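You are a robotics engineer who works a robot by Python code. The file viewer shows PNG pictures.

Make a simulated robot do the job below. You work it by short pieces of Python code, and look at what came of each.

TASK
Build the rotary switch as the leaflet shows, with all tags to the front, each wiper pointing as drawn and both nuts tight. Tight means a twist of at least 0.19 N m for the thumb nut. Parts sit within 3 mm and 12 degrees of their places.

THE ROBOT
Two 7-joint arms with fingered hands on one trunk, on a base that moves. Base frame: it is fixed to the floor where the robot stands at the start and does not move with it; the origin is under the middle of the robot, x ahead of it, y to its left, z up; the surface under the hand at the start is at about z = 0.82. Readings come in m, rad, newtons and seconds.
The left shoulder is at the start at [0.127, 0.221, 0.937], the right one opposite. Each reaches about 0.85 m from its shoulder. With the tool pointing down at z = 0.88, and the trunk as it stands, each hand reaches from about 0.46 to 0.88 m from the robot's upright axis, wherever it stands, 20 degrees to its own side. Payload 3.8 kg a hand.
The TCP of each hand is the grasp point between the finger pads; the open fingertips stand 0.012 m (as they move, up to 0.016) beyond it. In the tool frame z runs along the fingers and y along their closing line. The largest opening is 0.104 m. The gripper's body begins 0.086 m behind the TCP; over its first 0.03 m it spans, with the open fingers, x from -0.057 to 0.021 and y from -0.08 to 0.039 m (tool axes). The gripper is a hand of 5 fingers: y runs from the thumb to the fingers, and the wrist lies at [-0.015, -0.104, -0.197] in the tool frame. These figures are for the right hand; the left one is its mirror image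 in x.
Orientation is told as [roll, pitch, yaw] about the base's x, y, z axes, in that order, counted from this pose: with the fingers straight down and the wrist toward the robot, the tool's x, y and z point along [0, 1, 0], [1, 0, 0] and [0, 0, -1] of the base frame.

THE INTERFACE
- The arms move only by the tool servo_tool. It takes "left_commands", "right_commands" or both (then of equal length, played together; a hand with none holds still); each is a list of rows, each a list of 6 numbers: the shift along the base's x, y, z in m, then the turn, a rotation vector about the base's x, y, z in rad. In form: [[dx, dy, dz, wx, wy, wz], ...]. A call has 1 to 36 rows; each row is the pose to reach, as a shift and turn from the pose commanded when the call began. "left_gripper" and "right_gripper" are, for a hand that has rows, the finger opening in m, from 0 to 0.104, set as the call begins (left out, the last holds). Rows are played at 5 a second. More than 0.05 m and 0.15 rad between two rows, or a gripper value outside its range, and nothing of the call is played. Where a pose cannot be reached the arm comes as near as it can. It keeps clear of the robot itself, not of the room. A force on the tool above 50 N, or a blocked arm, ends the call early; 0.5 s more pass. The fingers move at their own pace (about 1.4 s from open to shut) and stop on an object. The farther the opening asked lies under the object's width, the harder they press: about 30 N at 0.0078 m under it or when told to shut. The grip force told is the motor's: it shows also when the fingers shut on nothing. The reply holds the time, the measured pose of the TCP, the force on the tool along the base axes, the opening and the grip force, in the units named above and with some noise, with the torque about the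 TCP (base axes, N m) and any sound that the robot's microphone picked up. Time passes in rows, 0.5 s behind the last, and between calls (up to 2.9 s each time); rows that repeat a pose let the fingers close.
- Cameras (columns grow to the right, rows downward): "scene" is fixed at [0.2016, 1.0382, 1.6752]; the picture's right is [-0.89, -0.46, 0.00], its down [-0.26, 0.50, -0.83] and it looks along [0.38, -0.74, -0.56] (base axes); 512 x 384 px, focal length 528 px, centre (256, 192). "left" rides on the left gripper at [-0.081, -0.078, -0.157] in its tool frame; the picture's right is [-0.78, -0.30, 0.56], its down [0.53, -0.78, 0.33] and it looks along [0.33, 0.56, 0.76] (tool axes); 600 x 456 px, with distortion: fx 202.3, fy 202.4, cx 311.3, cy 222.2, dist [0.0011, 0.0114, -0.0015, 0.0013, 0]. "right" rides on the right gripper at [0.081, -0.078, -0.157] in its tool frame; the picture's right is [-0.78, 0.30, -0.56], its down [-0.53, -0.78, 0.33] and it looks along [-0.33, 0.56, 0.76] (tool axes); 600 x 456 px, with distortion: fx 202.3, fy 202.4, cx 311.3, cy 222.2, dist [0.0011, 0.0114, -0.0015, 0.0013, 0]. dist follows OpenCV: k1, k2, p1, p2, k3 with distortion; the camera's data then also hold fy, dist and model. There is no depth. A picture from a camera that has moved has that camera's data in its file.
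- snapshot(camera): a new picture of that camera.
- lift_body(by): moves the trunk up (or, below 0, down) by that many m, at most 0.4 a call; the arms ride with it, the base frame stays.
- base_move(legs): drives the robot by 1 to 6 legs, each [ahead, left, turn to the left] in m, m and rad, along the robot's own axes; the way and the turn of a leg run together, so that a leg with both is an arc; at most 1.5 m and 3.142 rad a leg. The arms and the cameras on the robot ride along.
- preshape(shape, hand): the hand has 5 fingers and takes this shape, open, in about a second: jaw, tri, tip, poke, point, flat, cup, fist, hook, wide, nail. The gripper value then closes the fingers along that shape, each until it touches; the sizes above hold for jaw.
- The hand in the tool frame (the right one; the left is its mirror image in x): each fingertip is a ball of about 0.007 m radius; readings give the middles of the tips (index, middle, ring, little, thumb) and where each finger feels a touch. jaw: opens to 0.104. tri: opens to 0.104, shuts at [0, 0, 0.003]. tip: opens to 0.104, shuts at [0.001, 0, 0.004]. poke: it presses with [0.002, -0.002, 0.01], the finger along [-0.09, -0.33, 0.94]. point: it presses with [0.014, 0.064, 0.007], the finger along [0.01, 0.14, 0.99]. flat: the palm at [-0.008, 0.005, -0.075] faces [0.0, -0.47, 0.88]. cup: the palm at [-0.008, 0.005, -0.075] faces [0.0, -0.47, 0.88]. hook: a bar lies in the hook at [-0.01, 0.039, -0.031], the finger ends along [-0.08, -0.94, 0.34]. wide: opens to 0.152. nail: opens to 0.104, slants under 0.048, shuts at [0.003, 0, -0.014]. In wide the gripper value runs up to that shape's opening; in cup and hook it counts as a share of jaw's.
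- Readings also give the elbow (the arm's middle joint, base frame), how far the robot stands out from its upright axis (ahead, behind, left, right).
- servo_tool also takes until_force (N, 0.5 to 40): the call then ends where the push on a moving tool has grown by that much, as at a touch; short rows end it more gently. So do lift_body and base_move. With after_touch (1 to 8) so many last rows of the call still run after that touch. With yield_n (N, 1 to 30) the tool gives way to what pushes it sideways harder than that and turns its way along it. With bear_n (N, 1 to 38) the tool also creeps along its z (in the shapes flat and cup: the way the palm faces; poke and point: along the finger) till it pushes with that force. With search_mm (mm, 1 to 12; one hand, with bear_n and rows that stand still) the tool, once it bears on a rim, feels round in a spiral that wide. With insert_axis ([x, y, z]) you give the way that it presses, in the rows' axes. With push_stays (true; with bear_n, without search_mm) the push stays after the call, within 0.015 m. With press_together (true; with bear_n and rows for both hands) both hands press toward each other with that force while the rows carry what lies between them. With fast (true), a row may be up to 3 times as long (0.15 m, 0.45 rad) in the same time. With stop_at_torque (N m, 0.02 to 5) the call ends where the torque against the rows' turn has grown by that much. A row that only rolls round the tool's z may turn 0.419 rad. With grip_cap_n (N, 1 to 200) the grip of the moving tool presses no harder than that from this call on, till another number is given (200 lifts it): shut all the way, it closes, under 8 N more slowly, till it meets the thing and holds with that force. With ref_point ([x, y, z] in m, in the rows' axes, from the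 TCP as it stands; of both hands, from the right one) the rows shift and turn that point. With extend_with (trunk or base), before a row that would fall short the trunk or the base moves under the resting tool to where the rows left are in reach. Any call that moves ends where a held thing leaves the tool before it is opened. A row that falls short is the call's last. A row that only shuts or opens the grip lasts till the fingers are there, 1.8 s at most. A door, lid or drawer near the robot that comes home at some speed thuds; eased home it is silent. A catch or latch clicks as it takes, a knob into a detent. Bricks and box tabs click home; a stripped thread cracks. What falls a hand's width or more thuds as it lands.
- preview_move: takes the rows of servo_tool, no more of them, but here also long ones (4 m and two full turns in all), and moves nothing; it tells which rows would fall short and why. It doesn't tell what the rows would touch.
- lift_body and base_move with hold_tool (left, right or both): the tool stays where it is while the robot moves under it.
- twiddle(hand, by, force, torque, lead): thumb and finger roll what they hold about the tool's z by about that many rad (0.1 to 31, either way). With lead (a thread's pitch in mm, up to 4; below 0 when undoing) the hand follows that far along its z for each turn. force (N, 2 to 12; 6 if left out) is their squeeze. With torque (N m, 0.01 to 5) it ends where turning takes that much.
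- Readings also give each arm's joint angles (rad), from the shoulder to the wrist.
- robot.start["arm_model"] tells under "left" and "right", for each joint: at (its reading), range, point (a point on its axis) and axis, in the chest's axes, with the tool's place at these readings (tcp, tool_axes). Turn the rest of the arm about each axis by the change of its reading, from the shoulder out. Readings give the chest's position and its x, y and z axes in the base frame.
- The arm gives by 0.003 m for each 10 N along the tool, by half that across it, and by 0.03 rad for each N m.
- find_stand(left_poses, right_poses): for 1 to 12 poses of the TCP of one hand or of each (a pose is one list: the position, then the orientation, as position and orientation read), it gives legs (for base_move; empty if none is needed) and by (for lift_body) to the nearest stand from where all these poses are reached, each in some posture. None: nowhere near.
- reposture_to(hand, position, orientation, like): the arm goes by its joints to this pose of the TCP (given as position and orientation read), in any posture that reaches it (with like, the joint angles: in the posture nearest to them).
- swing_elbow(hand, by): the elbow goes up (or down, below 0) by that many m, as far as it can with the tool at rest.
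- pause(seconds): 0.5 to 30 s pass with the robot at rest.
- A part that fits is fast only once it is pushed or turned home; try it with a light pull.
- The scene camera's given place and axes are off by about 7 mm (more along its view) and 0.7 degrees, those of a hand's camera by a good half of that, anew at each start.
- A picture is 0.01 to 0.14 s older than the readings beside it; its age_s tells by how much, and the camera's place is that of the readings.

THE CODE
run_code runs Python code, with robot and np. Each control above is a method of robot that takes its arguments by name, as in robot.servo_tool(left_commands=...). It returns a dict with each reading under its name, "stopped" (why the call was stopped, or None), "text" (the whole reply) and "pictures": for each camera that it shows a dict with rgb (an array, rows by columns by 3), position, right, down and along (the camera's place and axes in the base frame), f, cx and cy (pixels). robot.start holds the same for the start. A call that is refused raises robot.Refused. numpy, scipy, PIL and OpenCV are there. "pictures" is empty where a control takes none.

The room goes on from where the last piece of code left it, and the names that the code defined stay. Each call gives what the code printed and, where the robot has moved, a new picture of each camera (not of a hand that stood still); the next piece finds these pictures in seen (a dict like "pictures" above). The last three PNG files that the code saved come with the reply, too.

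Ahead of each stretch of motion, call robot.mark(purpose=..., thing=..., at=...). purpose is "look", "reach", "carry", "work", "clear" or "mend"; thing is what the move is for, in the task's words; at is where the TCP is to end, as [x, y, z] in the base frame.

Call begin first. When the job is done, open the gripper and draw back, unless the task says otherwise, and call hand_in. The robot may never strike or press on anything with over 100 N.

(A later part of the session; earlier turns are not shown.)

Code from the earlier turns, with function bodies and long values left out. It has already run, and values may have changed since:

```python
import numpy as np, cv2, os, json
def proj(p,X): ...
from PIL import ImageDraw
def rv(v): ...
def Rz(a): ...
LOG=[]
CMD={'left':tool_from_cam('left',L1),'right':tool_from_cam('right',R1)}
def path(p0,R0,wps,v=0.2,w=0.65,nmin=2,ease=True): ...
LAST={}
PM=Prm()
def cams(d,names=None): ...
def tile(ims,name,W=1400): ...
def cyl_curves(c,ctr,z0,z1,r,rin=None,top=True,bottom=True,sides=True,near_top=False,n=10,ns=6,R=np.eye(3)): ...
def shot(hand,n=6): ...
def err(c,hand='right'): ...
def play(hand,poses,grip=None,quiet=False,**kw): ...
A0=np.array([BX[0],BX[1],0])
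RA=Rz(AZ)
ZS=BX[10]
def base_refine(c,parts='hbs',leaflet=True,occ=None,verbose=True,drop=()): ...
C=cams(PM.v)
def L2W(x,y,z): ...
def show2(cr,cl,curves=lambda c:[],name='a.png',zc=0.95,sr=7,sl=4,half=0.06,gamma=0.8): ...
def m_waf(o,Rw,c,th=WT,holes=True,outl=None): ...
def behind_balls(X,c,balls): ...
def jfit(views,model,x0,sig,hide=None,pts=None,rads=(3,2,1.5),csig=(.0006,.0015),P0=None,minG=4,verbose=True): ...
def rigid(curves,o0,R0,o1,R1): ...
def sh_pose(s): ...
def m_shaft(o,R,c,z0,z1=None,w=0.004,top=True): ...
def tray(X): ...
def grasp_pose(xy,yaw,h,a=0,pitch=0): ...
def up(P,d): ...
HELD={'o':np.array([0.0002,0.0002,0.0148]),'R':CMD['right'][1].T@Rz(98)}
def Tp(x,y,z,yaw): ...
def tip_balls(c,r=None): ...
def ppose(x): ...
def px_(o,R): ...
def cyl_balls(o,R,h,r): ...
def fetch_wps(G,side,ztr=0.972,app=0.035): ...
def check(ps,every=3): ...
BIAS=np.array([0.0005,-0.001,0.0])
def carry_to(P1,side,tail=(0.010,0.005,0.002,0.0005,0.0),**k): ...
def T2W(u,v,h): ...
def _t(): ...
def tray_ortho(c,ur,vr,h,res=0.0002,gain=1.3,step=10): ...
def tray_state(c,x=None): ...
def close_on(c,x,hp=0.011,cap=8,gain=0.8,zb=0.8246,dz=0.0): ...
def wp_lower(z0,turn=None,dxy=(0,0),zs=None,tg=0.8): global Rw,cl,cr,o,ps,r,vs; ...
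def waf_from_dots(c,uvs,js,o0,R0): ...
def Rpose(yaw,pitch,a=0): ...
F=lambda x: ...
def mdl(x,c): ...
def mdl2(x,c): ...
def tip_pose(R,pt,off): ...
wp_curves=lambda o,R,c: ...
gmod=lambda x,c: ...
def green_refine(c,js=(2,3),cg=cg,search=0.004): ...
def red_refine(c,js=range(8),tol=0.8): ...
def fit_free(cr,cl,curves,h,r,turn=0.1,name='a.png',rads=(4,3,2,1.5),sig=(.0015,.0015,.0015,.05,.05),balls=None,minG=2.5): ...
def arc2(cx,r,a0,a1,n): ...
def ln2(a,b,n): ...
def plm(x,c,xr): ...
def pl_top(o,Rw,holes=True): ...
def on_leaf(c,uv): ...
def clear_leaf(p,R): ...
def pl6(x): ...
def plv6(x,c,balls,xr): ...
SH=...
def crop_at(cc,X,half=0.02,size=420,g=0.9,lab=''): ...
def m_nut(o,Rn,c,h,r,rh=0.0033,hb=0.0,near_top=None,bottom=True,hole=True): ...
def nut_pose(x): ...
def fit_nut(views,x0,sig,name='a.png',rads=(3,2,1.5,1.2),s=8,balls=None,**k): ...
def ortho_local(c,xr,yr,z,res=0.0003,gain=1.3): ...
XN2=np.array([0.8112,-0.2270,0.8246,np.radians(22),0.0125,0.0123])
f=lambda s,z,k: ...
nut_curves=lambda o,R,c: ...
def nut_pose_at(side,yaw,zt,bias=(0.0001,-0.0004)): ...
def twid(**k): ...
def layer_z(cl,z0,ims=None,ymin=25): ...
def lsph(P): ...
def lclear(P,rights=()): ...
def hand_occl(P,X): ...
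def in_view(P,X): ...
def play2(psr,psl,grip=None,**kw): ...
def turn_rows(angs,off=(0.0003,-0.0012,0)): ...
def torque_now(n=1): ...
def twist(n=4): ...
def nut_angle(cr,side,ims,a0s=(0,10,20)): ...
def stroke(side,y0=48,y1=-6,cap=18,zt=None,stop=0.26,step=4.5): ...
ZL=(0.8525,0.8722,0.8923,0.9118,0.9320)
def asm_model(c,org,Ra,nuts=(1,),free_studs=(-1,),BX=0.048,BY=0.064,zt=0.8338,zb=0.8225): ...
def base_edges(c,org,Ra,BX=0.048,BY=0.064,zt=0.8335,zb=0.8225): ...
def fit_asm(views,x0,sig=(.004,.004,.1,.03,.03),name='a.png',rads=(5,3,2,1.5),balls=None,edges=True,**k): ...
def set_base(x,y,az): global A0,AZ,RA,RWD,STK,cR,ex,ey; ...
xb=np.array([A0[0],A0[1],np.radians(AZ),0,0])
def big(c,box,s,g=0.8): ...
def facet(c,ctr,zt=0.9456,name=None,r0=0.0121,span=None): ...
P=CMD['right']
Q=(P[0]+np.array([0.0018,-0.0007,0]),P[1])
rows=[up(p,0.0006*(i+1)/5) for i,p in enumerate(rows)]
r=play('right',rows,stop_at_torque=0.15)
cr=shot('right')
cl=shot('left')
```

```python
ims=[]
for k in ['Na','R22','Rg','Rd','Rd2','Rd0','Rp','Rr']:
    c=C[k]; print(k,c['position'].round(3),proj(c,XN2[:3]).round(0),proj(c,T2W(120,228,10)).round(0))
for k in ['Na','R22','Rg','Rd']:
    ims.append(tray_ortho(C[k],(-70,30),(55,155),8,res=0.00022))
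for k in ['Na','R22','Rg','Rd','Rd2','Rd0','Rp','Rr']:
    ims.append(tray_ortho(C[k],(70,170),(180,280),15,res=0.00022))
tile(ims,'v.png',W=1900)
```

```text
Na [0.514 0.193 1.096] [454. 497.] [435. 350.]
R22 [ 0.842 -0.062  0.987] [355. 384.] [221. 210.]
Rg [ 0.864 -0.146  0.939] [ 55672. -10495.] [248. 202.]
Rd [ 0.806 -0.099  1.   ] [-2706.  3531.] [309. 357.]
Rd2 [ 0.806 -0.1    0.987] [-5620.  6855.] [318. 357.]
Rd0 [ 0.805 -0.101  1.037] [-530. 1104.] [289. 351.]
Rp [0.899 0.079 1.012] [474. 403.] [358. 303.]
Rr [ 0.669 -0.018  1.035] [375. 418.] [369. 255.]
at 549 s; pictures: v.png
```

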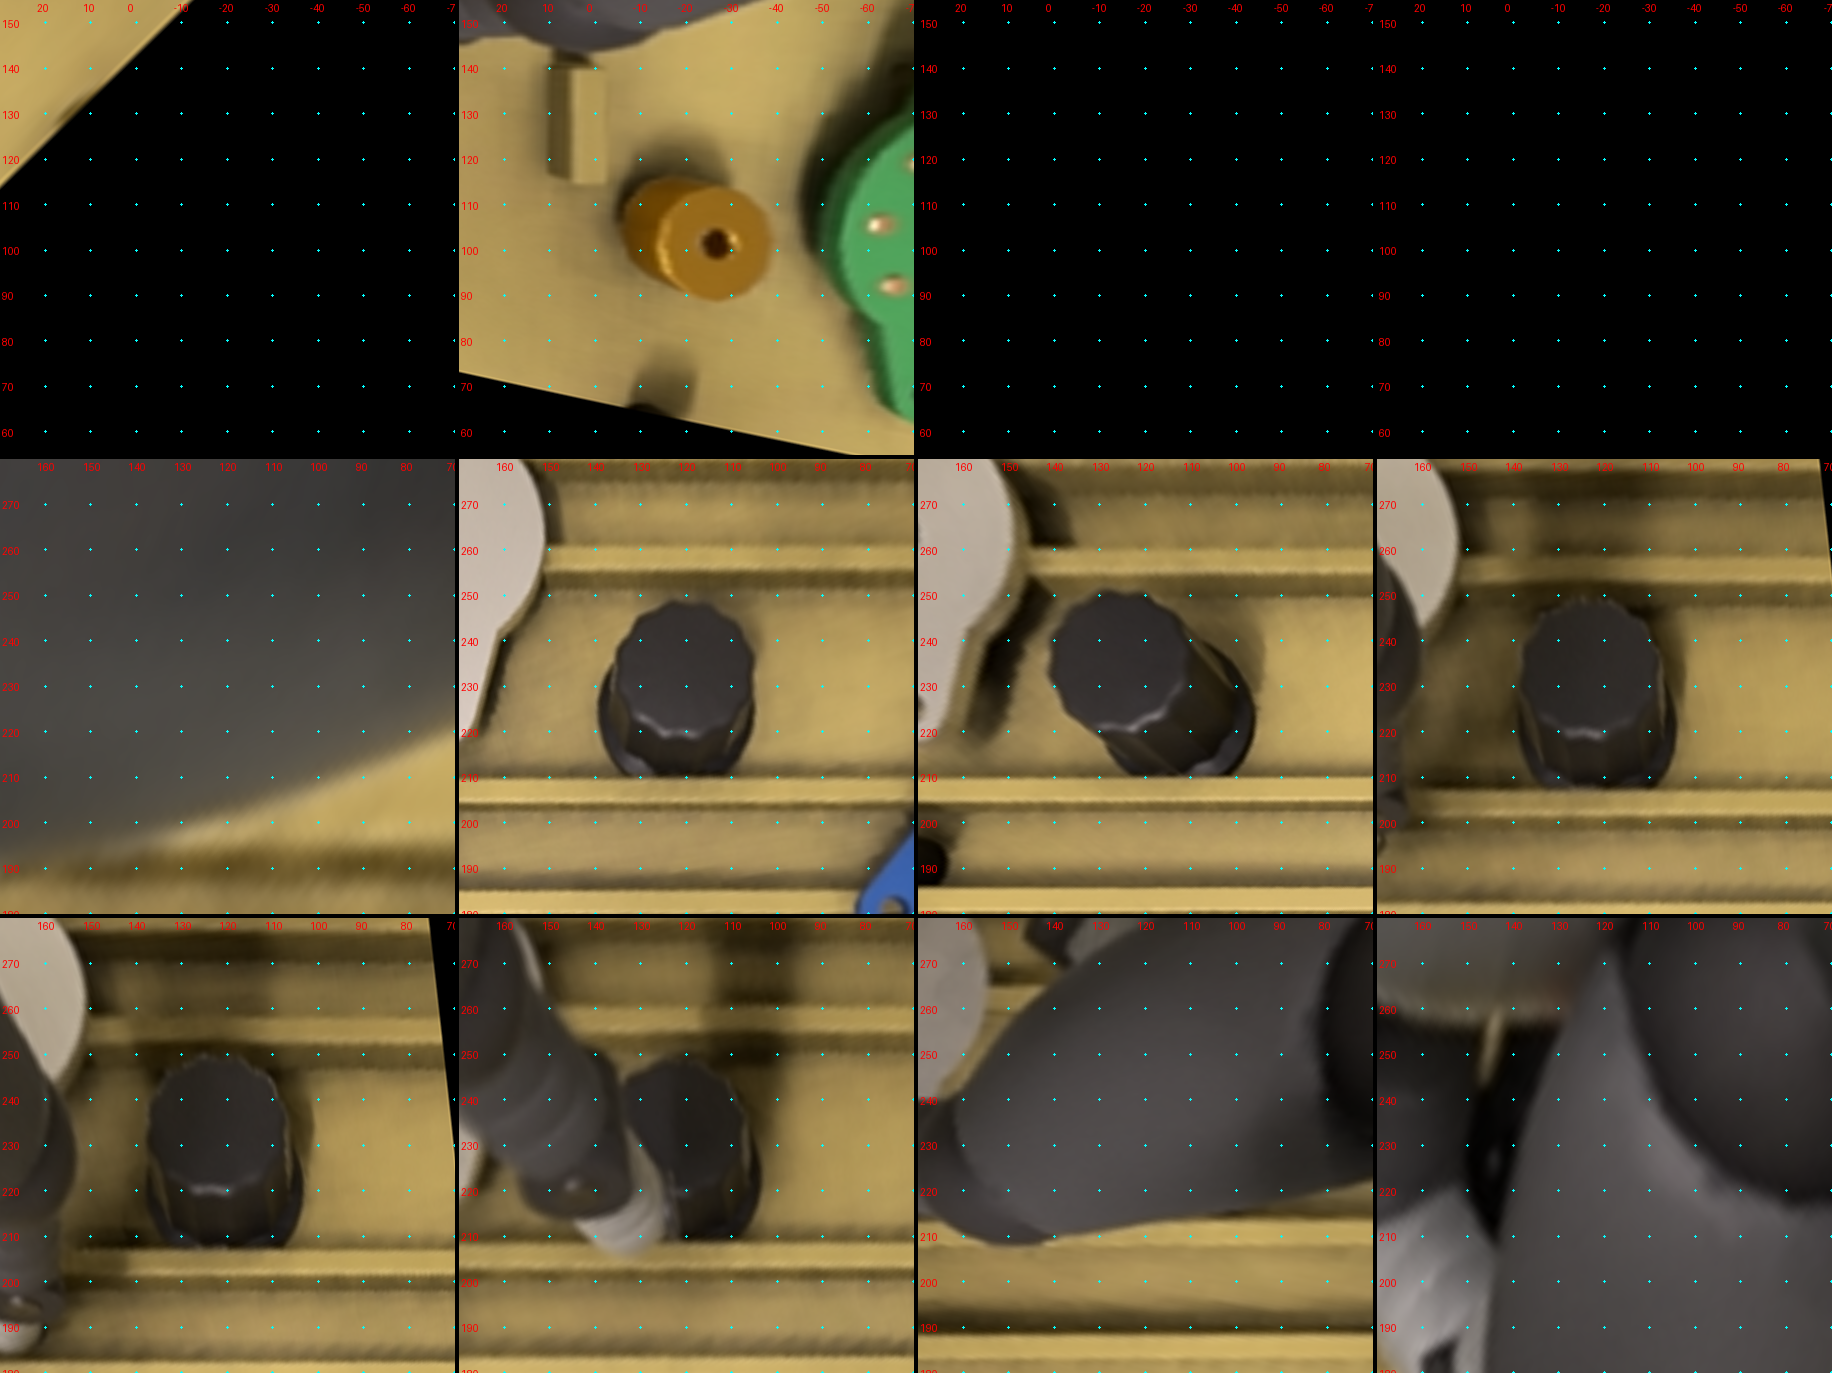

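```python
ims=[]
for k in ['R0','R1','R3','R5','R6','R17','R18','R12','R9','R20','R21','R22']:
    c=C[k]
    if 'tool' not in c:
        try: c=cams(PM.v,[k])[k]
        except Exception as e: print(k,e); continue
    uv=proj(c,XN2[:3]); print(k,c['position'].round(3),uv.round(0))
    if 0<uv[0]<600 and 0<uv[1]<456: 
        I=tray_ortho(c,(-75,35),(45,155),4,res=0.00024); ImageDraw.Draw(I).text((200,20),k,fill=(255,255,255)); ims.append(I)
tile(ims,'v.png',W=1900)
```

```text
R0 [ 0.46  -0.226  1.252] [260. 172.]
R1 [ 0.657 -0.143  1.252] [260. 266.]
R3 [ 0.649 -0.142  1.057] [269. 216.]
R5 [ 0.675 -0.364  1.03 ] [265. 200.]
R6 [ 0.661 -0.308  1.026] [305. 205.]
R17 [0.538 0.198 1.106] [432. 349.]
R18 [ 0.855 -0.101  0.999] [264. 184.]
R12 [ 0.658 -0.226  0.977] [291. 239.]
R9 [ 0.672 -0.272  1.038] [304. 217.]
R20 [ 0.856 -0.102  0.997] [264. 186.]
R21 [ 0.857 -0.3    0.938] [-193. -246.]
R22 [ 0.842 -0.062  0.987] [355. 384.]
at 549 s; pictures: v.png
```

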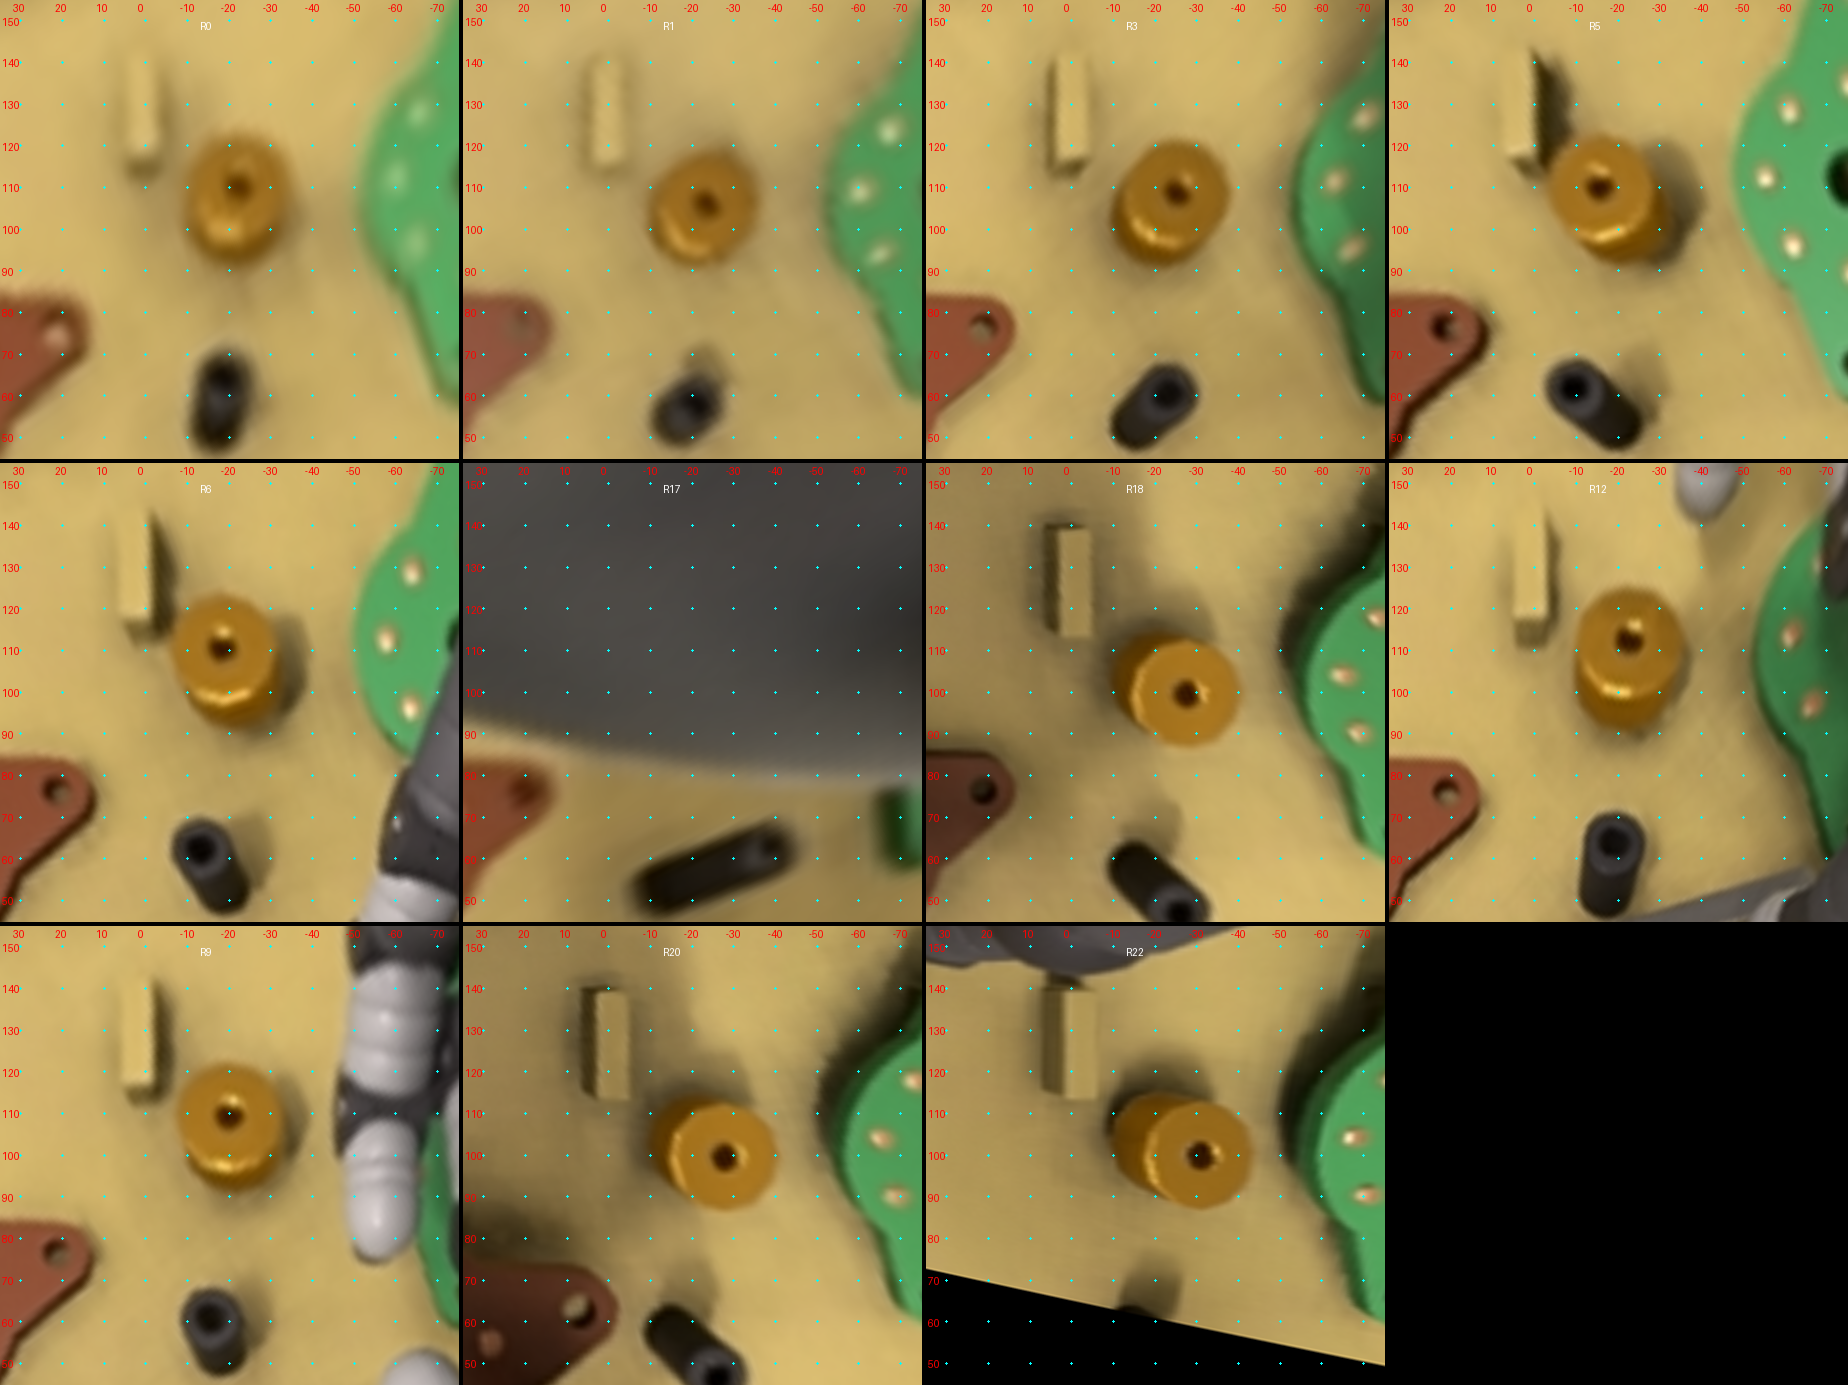

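```python
set_base(0.6237,0.1572,8.2)
G=grasp_pose(XN2[:2],7,0.0108,pitch=-1); H=up(G,0.04)
wps=fetch_wps(G,1,app=0.04)[:-1]
P=CMD['right']; psr=[P,P]+path(*P,wps,v=0.2,w=0.65)
check(psr)
PL=CMD['left']; fd=PL[1]@np.array([0.09,-0.33,0.94]); print(fd)
def lrow(i):
    a=np.clip((i-1)/4,0,1); b=np.clip((i-4)/3,0,1); return (PL[0]-fd*0.008*a+np.array([0,0,0.007])*b,PL[1])
psl=[lrow(i) for i in range(len(psr))]
print(len(psr),lclear(psl[-1],psr[:10]))
robot.mark(purpose='reach',thing='second thumb nut',at=[float(v) for v in G[0]])
r=play2(psr,psl,grip=0.036)
print(r['left_position'],r['left_orientation'],r['left_touch'])
```

```text
rows 17 min clear 0.083 min margin 0.24 max err 0.0000 end q [ 2.47  1.33 -1.65  1.91  1.4  -1.35  0.64] elbow [ 0.47 -0.45  0.97]
every row is in reach
[-0.057  -0.5342 -0.8438]
17 (np.float64(0.021), np.float64(0.017), np.float64(0.04))
t 555.3 p [ 809.7 -227.2  882. ] cmd [ 811.5 -227.6  879.3] F [0.0, 0.3, -0.1] T [0.0, 0.04, 0.0] w 0.038 g 0.0 elb [ 0.47 -0.46  0.97]
    idx [ 9.  24.9  3.7] thumb [  0.3 -25.4   3.2] touch None
   left F [-0.4, -0.1, 0.5] None
Traceback (most recent call last):
  File "code301", line 13, in <module>
    print(r['left_position'],r['left_orientation'],r['left_touch'])
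                                                   ~^^^^^^^^^^^^^^
KeyError: 'left_touch'
at 555 s; pictures: scene, right, left
```

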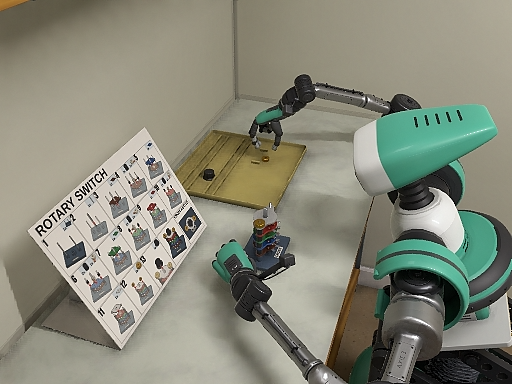

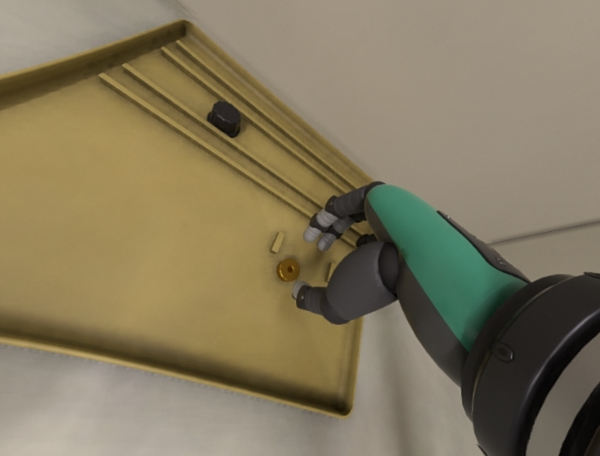

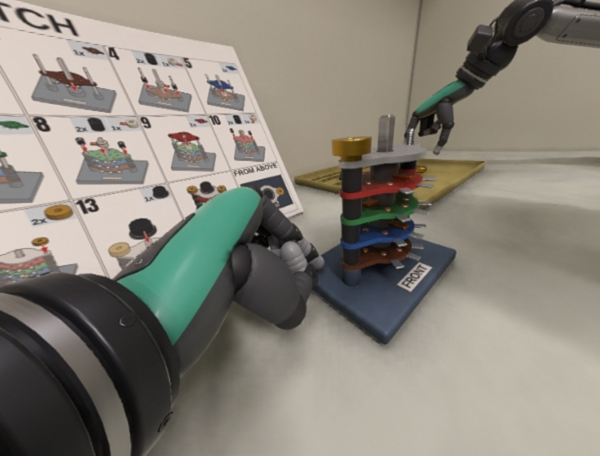

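```python
print(r['left_position'],r['left_orientation'],CMD['left'][0])
r=robot.preshape(shape='tip',hand='right'); LOG.append({k:v for k,v in r.items() if k!='pictures'}); LAST['r']=r
cr=shot('right',8); C['Rn2']=cr; err(cr)
x=fit_nut([cr],XN2,[.004,.004,0,.2,0,0],hb=0.0035,near_top=False,balls=None,rads=(4,3,2,1.5,1.2))
facet(cr,x[:2],zt=0.8371)
```

```text
[0.651, 0.212, 0.8444] [-0.69, -0.514, -0.281] [0.6499 0.2149 0.8504]
pose err mm [-3.   2.1  1.7] deg [-0.02  0.28 -0.09]
nut [ 809.8 -226.2  824.6] 12.1 h,r [12.5 12.3] [-20.4 101.8]
corner angle 22.2 amp mm 0.059 ctr [ 809.5 -226.8] r 12.6
at 556 s; pictures: scene, right, a.png
```

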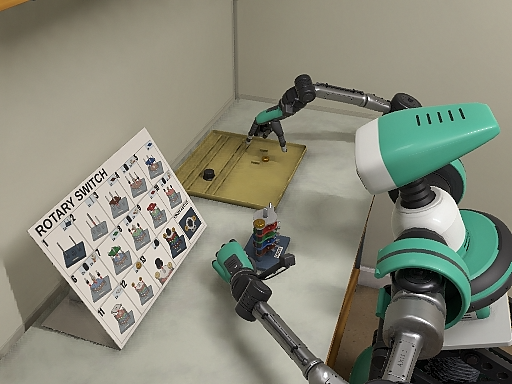

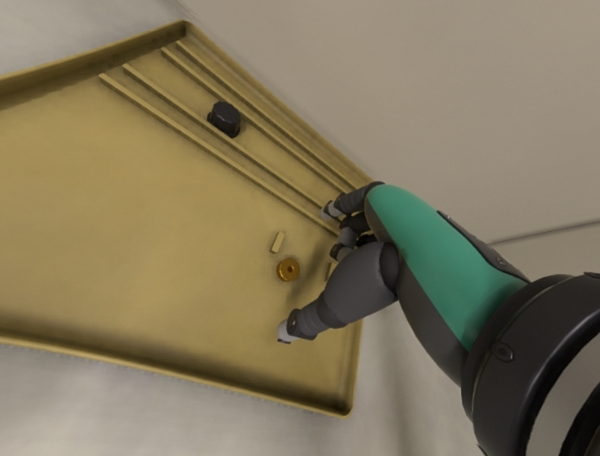

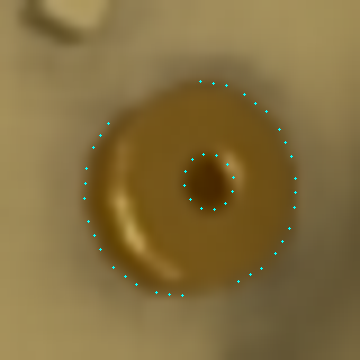

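```python
CMD['right']=(CMD['right'][0]+np.array([-0.0029,0.0023,0.0017]),CMD['right'][1]); BIAS=np.zeros(3)
cl=shot('left',8); err(cl,'left'); CMD['left']=(cl['tool'][0].copy(),cl['tool'][1].copy())
XN2[:2]=[0.8103,-0.2265]
G=grasp_pose(XN2[:2],7,0.0108,pitch=-1); P=CMD['right']
ps=path(*P,[up(G,0.02)],v=0.05,w=0.5,ease=False,nmin=3)+[up(G,d) for d in (0.011,0.005,0.0015,0)]
r=play('right',ps,grip=0.031)
cr=shot('right',8); err(cr)
x=fit_nut([cr],XN2,[.004,.004,0,.2,0,0],hb=0.0035,near_top=False,balls=tip_balls(cr),rads=(3,2,1.5,1.2)); tray_state(cr,x)
p,R=cr['tool']; print('in tool',(R.T@(np.r_[x[:2],0.8345]-p)*1000).round(1))
```

```text
pose err mm [ 0.5 -2.4 -8.2] deg [-0.05 -0.31  0.01]
t 558.2 p [ 811.7 -229.4  837.1] cmd [ 810.6 -227.1  839.3] F [-0.8, -0.2, -0.7] T [0.01, -0.03, -0.02] w 0.031 g 0.0 elb [ 0.46 -0.46  0.96]
    idx [ 0.3 17.8  3.8] thumb [  0.3 -19.6   1.9] touch [[-0.0008, 0.0119, 0.0033], None, None, None, [-0.0006, -0.0125, 0.0022]]
pose err mm [ 0.3 -0.9 -1.1] deg [-0.05  0.33 -0.15]
nut [ 809.8 -227.6  824.6] 13.1 h,r [12.5 12.3] [-21.7 101.6]
idx [-22.3 120.5] h 10.2; thumb [-21.6  83.1] h 11.7; part [-21.7 101.6]
in tool [ 0.5 -1.1  3.7]
at 558 s; pictures: scene, right, a.png
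```

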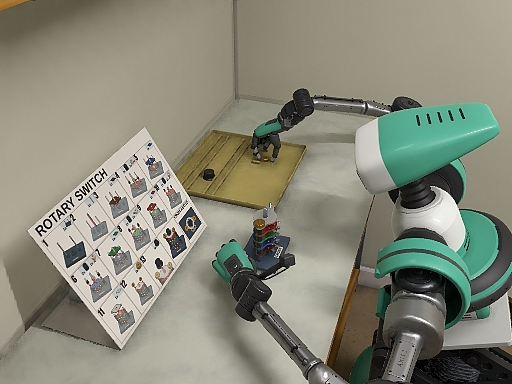

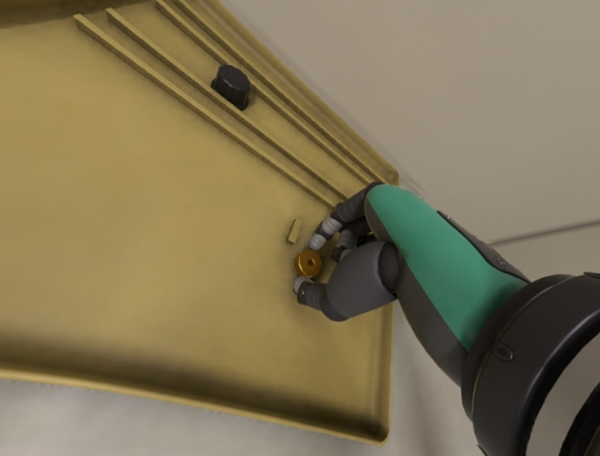

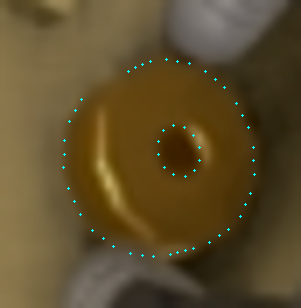

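```python
cr0=shot('right',4)
r,ok=close_on(cr,x,hp=0.0099,cap=8); print(ok,r['right_touch'])
HELD['R']=CMD['right'][1].T@Rz(7)
cr=shot('right',8); err(cr)
x=fit_nut([cr],x,[.002,.002,0,.2,0,0],hb=0.0035,near_top=False,balls=tip_balls(cr),rads=(3,2,1.5,1.2))
p,R=cr['tool']; print('in tool',(R.T@(x[:3]-p)*1000).round(1),HELD['o'])
P1=Tp(0,-40,ZS+0.004,45); ps=carry_to(P1,-1); check(ps); print(P1[0],lclear(CMD['left'],ps[-8:]),min(clear_leaf(*q) for q in ps))
```

```text
t 559.5 p [ 811.6 -229.3  836.8] cmd [ 810.  -227.2  839.3] F [0.2, 0.1, -0.1] T [0.01, 0.0, -0.06] w 0.022 g 7.7 elb [ 0.46 -0.46  0.96]
    idx [ 1.2 17.1  3.4] thumb [ -0.3 -17.    2.8] touch [[-0.0001, 0.0111, 0.0037], None, None, None, [-0.0013, -0.0113, 0.0029]]
True [[-0.0001, 0.0111, 0.0037], None, None, None, [-0.0013, -0.0113, 0.0029]]
pose err mm [ 0.2 -0.3 -0.9] deg [-0.01  0.23 -0.12]
nut [ 810.7 -227.6  824.6] 7.1 h,r [12.5 12.3] [-21.9 102.4]
in tool [-0.1  0.3 13.8] [ 0.0006 -0.0004  0.0136]
rows 19 min clear 0.077 min margin 0.37 max err 0.0001 end q [ 2.55  0.57 -1.42  1.95  1.67 -1.36  0.88] elbow [ 0.57 -0.29  1.07]
every row is in reach
[0.63   0.1173 0.9628] (np.float64(0.02), np.float64(0.009), np.float64(0.08)) 0.148
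at 559 s; pictures: scene, right, a.png
```

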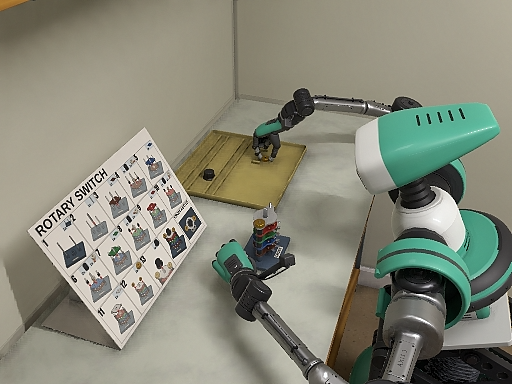

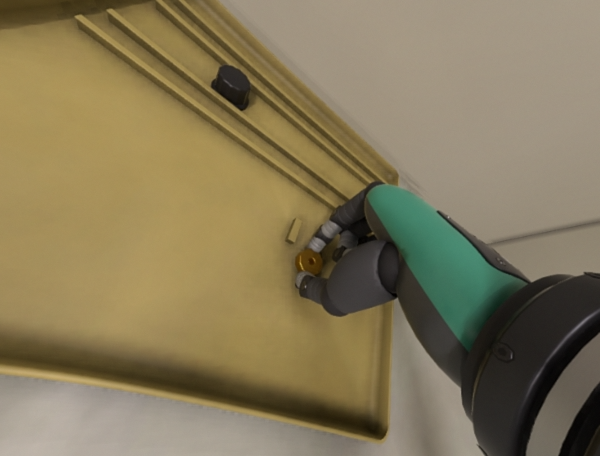

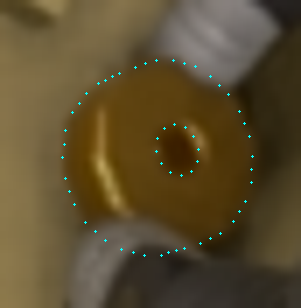

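```python
HELD['o']=np.array([0.0001,0.0001,0.0138])
P1=Tp(0,-40,ZS+0.004,45); ps=carry_to(P1,-1)
robot.mark(purpose='carry',thing='second thumb nut',at=[float(v) for v in Tp(0,-40,0.938,45)[0]])
r=play('right',ps)
cr=shot('right',8); cl=shot('left',8); C['Rn3']=cr; C['Ln3']=cl; err(cr); err(cl,'left')
x=fit_asm([cr,cl],xb,sig=(.003,.003,.05,0,0),balls=tip_balls(cr),edges=True,rads=(4,3,2,1.5))
```

```text
t 563.8 p [630.  115.7 961.6] cmd [629.2 117.3 962.9] F [0.7, -0.5, -0.4] T [0.0, -0.07, 0.02] w 0.0209 g 8.1 elb [ 0.57 -0.29  1.08]
    idx [ 0.  17.   3.6] thumb [ -0.3 -17.    2.8] touch [[-0.0007, 0.0126, 0.0047], None, None, None, [-0.0019, -0.0124, 0.0025]]
pose err mm [ 0.8 -1.2  0.3] deg [-0.26 -0.08  0.26]
pose err mm [-0.1  0.3 -0. ] deg [-0.01  0.01  0.01]
base [624.8 154.2] az 8.34 tilt [0. 0.] moved mm [-11.6   3.6] turned -12.2
at 564 s; pictures: scene, right, a.png
```

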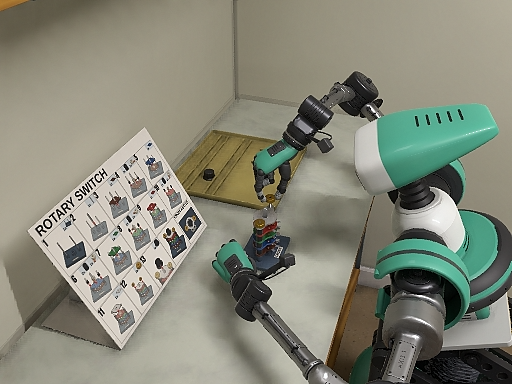

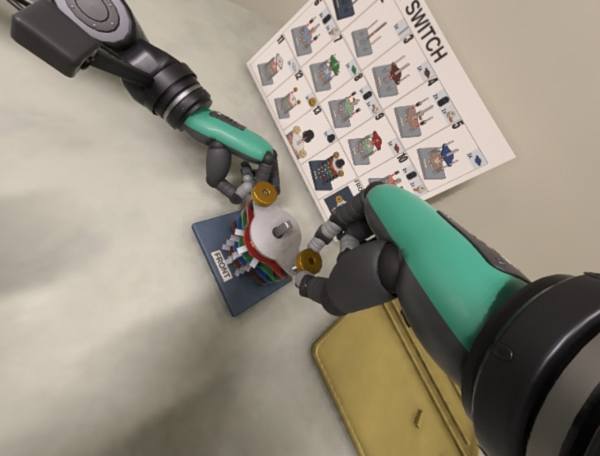

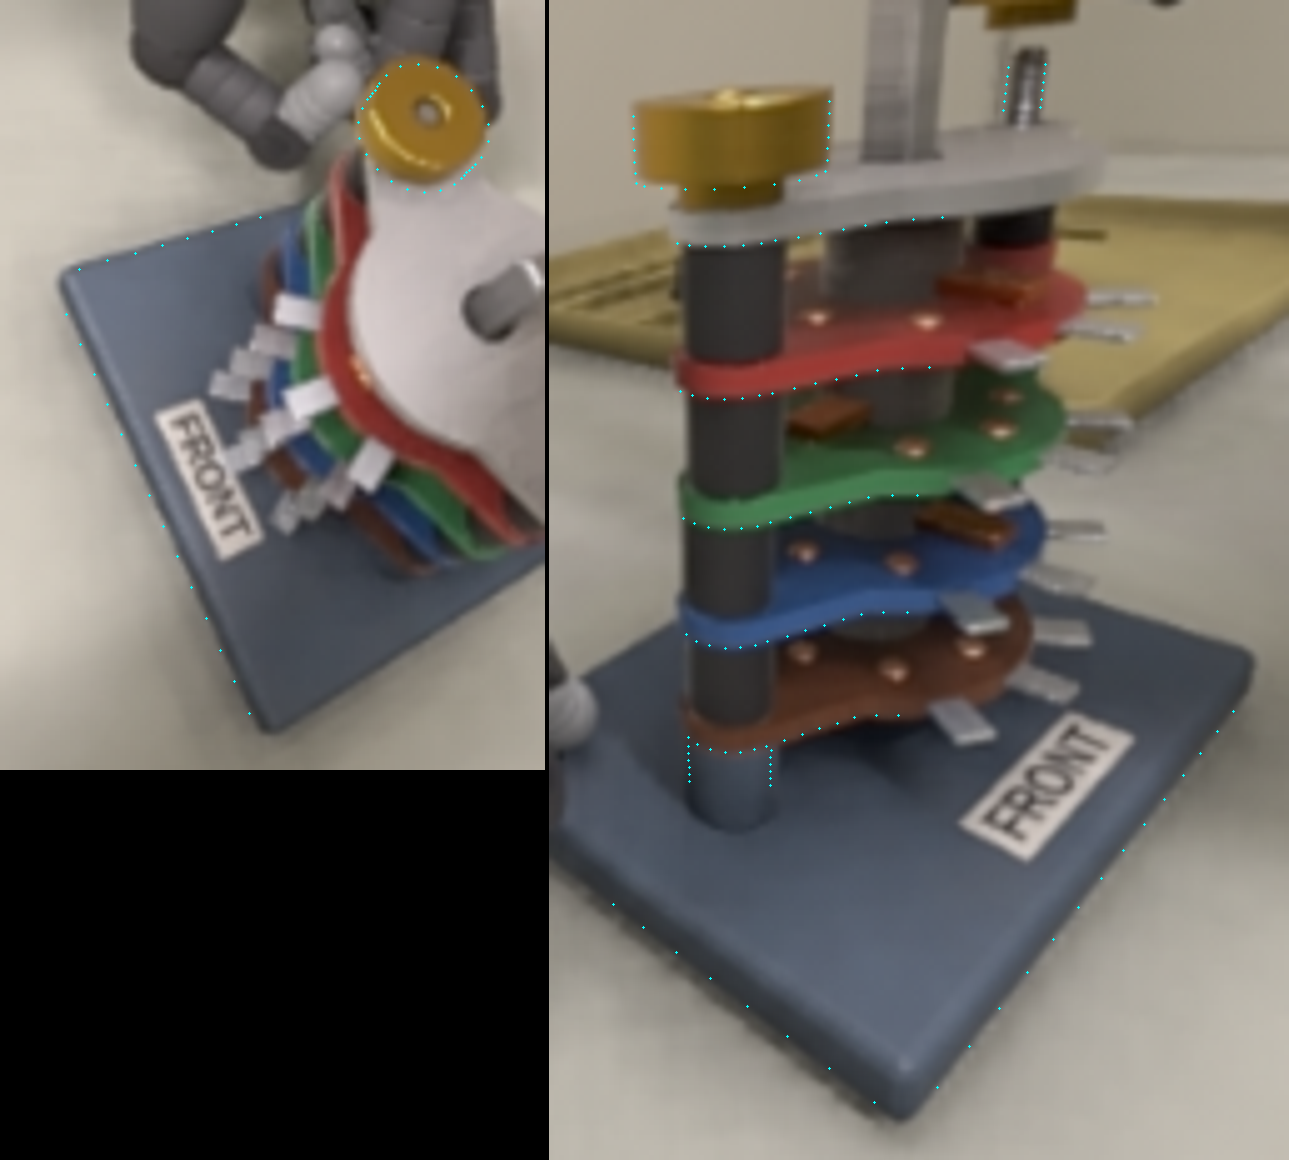

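```python
cr=base_refine(cr); cl=base_refine(cl)
x=fit_asm([cr,cl],xb,sig=(.003,.003,.05,0,0),balls=tip_balls(cr),edges=True,rads=(4,3,2,1.5),name='b.png')
set_base(x[0],x[1],np.degrees(x[2])); xb=x.copy()
uv=proj(cl,L2W(0,-40,0.95)).astype(int); uv2=proj(cr,L2W(0,-40,0.95)).astype(int)
tile([big(cr,(uv2[0]-28,uv2[1]-28,uv2[0]+28,uv2[1]+28),16),big(cl,(uv[0]-35,uv[1]-30,uv[0]+35,uv[1]+26),15)],'v.png',W=2000)
```

```text
refine n 19 [ 0.6  0.3 -0.6 -0.1  1.  -0.1] rms 0.1
refine n 17 [ 0.3  0.4 -0.4  0.3  0.2  0. ] rms 0.1
base [624.7 155.5] az 8.23 tilt [0. 0.] moved mm [-11.7   4.9] turned -12.3
at 564 s; pictures: b.png, v.png
```

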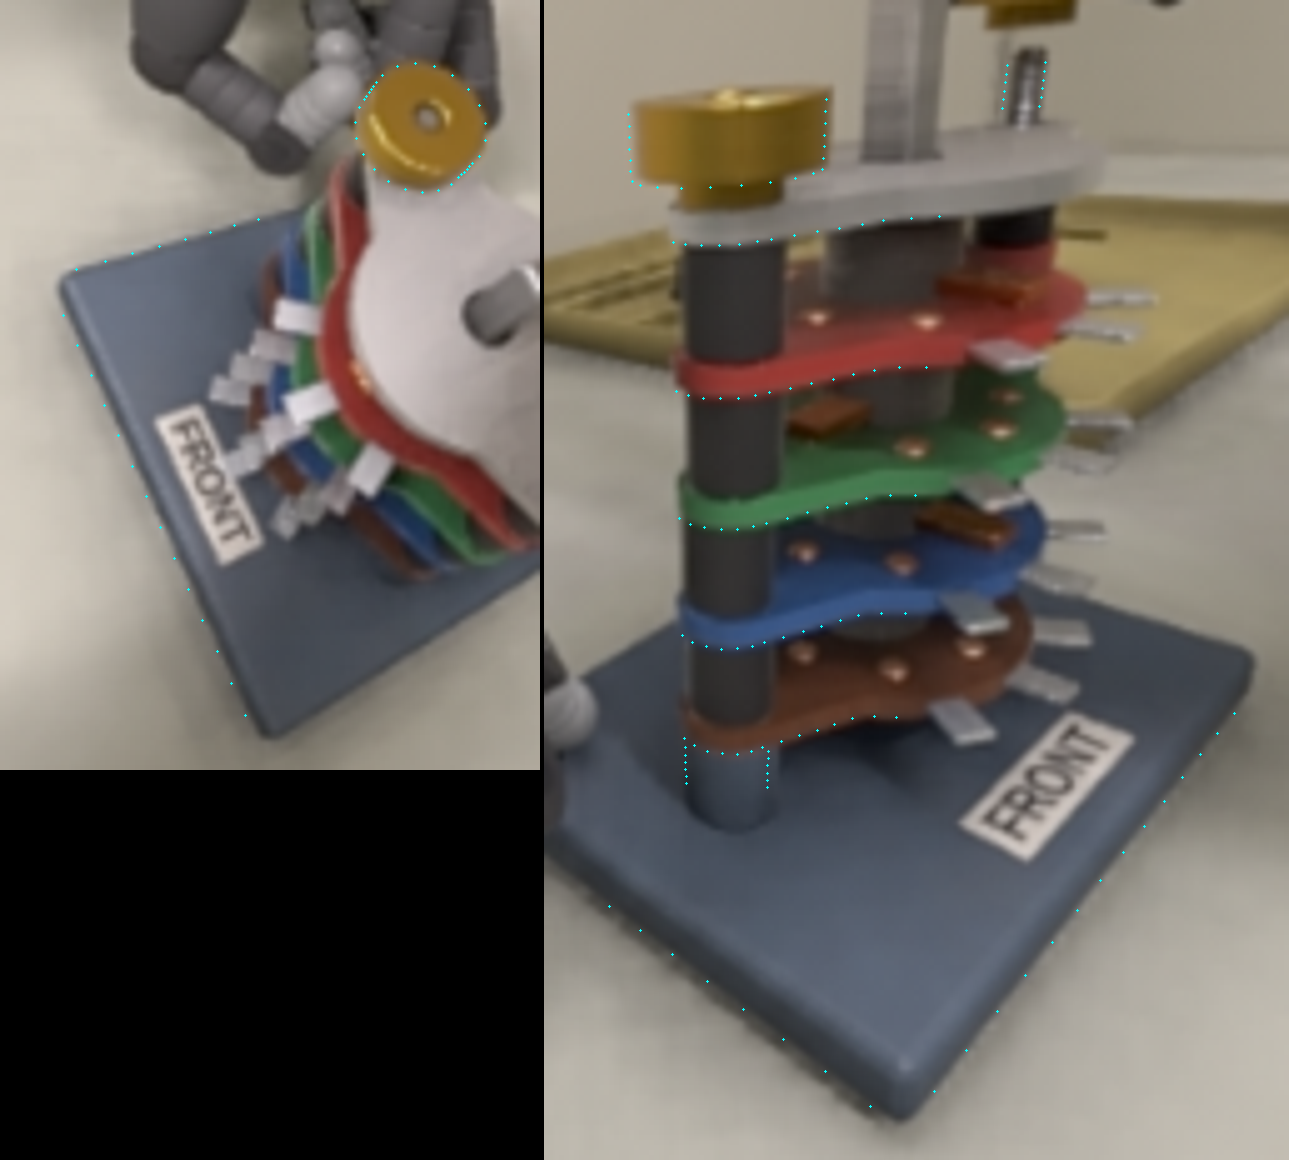

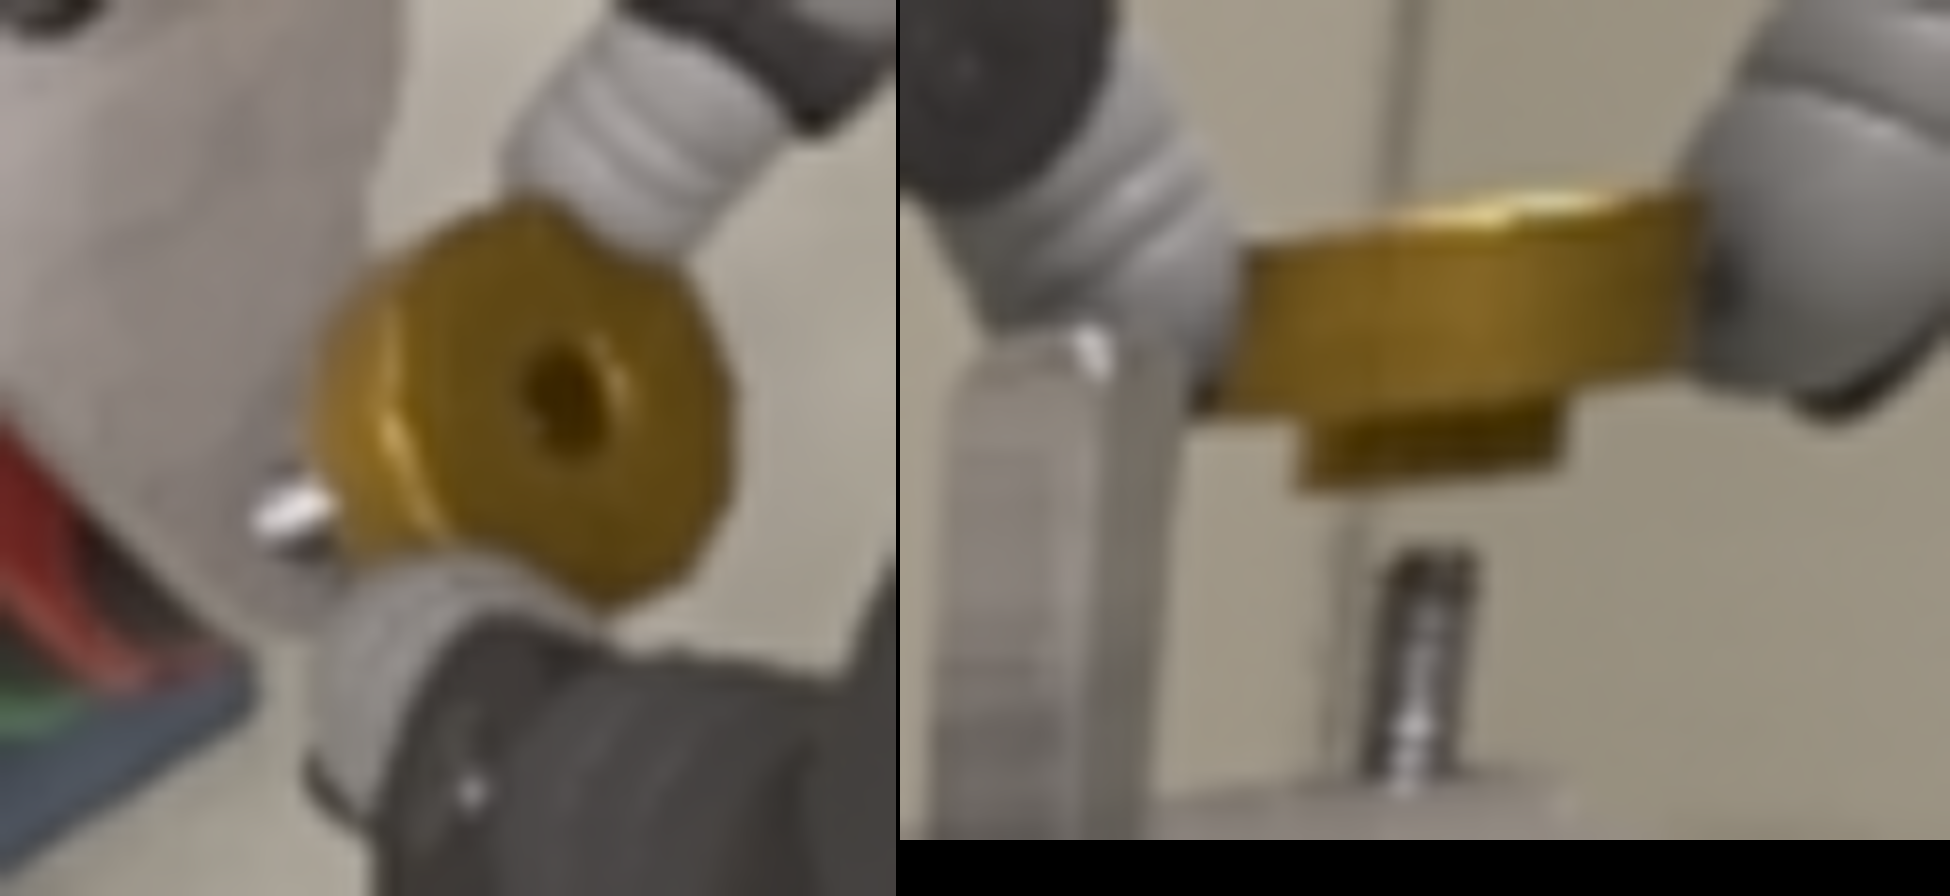

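```python
print(ZL)
def fit_rel(cr,cl,curves,h,r,turn=0.1,name='a.png',rads=(4,3,2,1.5),sig=(.002,.002,.002,.05,.05),nuts=(1,),studs=(-1,),shaft=False,x0=None,balls=None,shz=0.935):
    p,R=cr['tool']; x0=np.r_[px_(p+R@HELD['o'],R@HELD['R']) if x0 is None else x0,0,0,0,SH]; balls=tip_balls(cr) if balls is None else balls
    bp=lambda x:(A0+np.r_[x[6:8],0],rv([0,0,x[8]])@RA)
    def stat(c,org,Ra):
        out=[]; P_=lambda x,y,z:org+Ra@np.array([x,y,z]); Rw_=Ra@Rz(90)
        og=P_(0,0,ZL[4])
        for q in m_waf(og,Rw_,c,holes=False):
            l_=(q-og)@Ra*1000; m=(l_[:,2]>-1) if c['hand']=='right' else (l_[:,2]<-2)&(l_[:,1]>0)&(l_[:,0]<4)
            m&=np.hypot(l_[:,0],l_[:,1])<52
            for s in nuts: m&=~behind_balls(q,c,cyl_balls(P_(0,s*.04,0.9331),np.eye(3),0.0125,0.013))|(c['hand']=='left')
            if m.sum()>=2: out.append(q[m])
        if c['hand']=='left':
            for s in studs: out+=cyl_curves(c,P_(0,s*.04,0.9),0.034,0.0435,0.0027,top=False,bottom=False,ns=8)
        for s in nuts: out+=cyl_curves(c,P_(0,s*.04,0.9331),0.0035,0.0125,0.0121,top=c['hand']=='right',bottom=c['hand']=='right')
        return out
    def model(x,c,xr,_):
        out=[('s',q) for q in rigid(stat(c,*bp(xr)),*bp(xr),*bp(x))]
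        out+=[('w',q) for q in rigid(curves(*ppose(xr),c),*ppose(xr),*ppose(x))]
        if shaft: out+=[('h',q) for q in rigid(m_shaft(*sh_pose(xr[9:]),c,shz),*sh_pose(xr[9:]),*sh_pose(x[9:]))]
        return out
    def hide(x,c,tag,cv_):
        hh=behind_balls(cv_,c,[(b,rr) for b,rr in balls if tag!='w' or np.linalg.norm(b-c['position'])<np.linalg.norm(ppose(x)[0]+ppose(x)[1][:,2]*h*.7-c['position'])+0.003])
        if tag!='w': hh|=behind_balls(cv_,c,cyl_balls(*ppose(x),h,r))
        return hh
    x,vs=jfit([cr,cl],model,x0,list(sig)+[turn,.001,.001,.01]+([.002,.002,.15,.0003] if shaft else [0]*4),hide=hide,rads=rads,verbose=False,csig=(.0007,.001),minG=3)
    o,Rw=ppose(x); org,Ra=bp(x); l=(o-org)@Ra*1000
    print('part local',l.round(1),'tilt/turn deg',np.degrees(x[3:6]).round(1),'base d',(x[6:8]*1000).round(1),np.degrees(x[8]).round(2))
    show2(*vs,lambda c:[q[~hide(x,c,t,q)] for t,q in model(x,c,x,c) if (~hide(x,c,t,q)).any()],name=name,sr=8,sl=7)
    p,R=vs[0]['tool']; print('in tool',(R.T@(o-p)*1000).round(1)); err(vs[0])
    return o,Rw,vs,l,x
o,Rw,vs,l,x=fit_rel(cr,cl,nut_curves,0.0125,0.0123,turn=0.2,x0=px_(cr['tool'][0]+cr['tool'][1]@HELD['o'],cr['tool'][1]@HELD['R']@Rz(15)))
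```

```text
(0.8525, 0.8722, 0.8923, 0.9118, 0.932)
part local [  0.6 -39.4 949.2] tilt/turn deg [-0.2  0.2 41.1] base d [ 0.  -0.1] 0.11
in tool [-0.   0.6 13.6]
pose err mm [ 1.3 -1.3 -0.2] deg [-0.27 -0.01  0.25]
at 564 s; pictures: a.png
```

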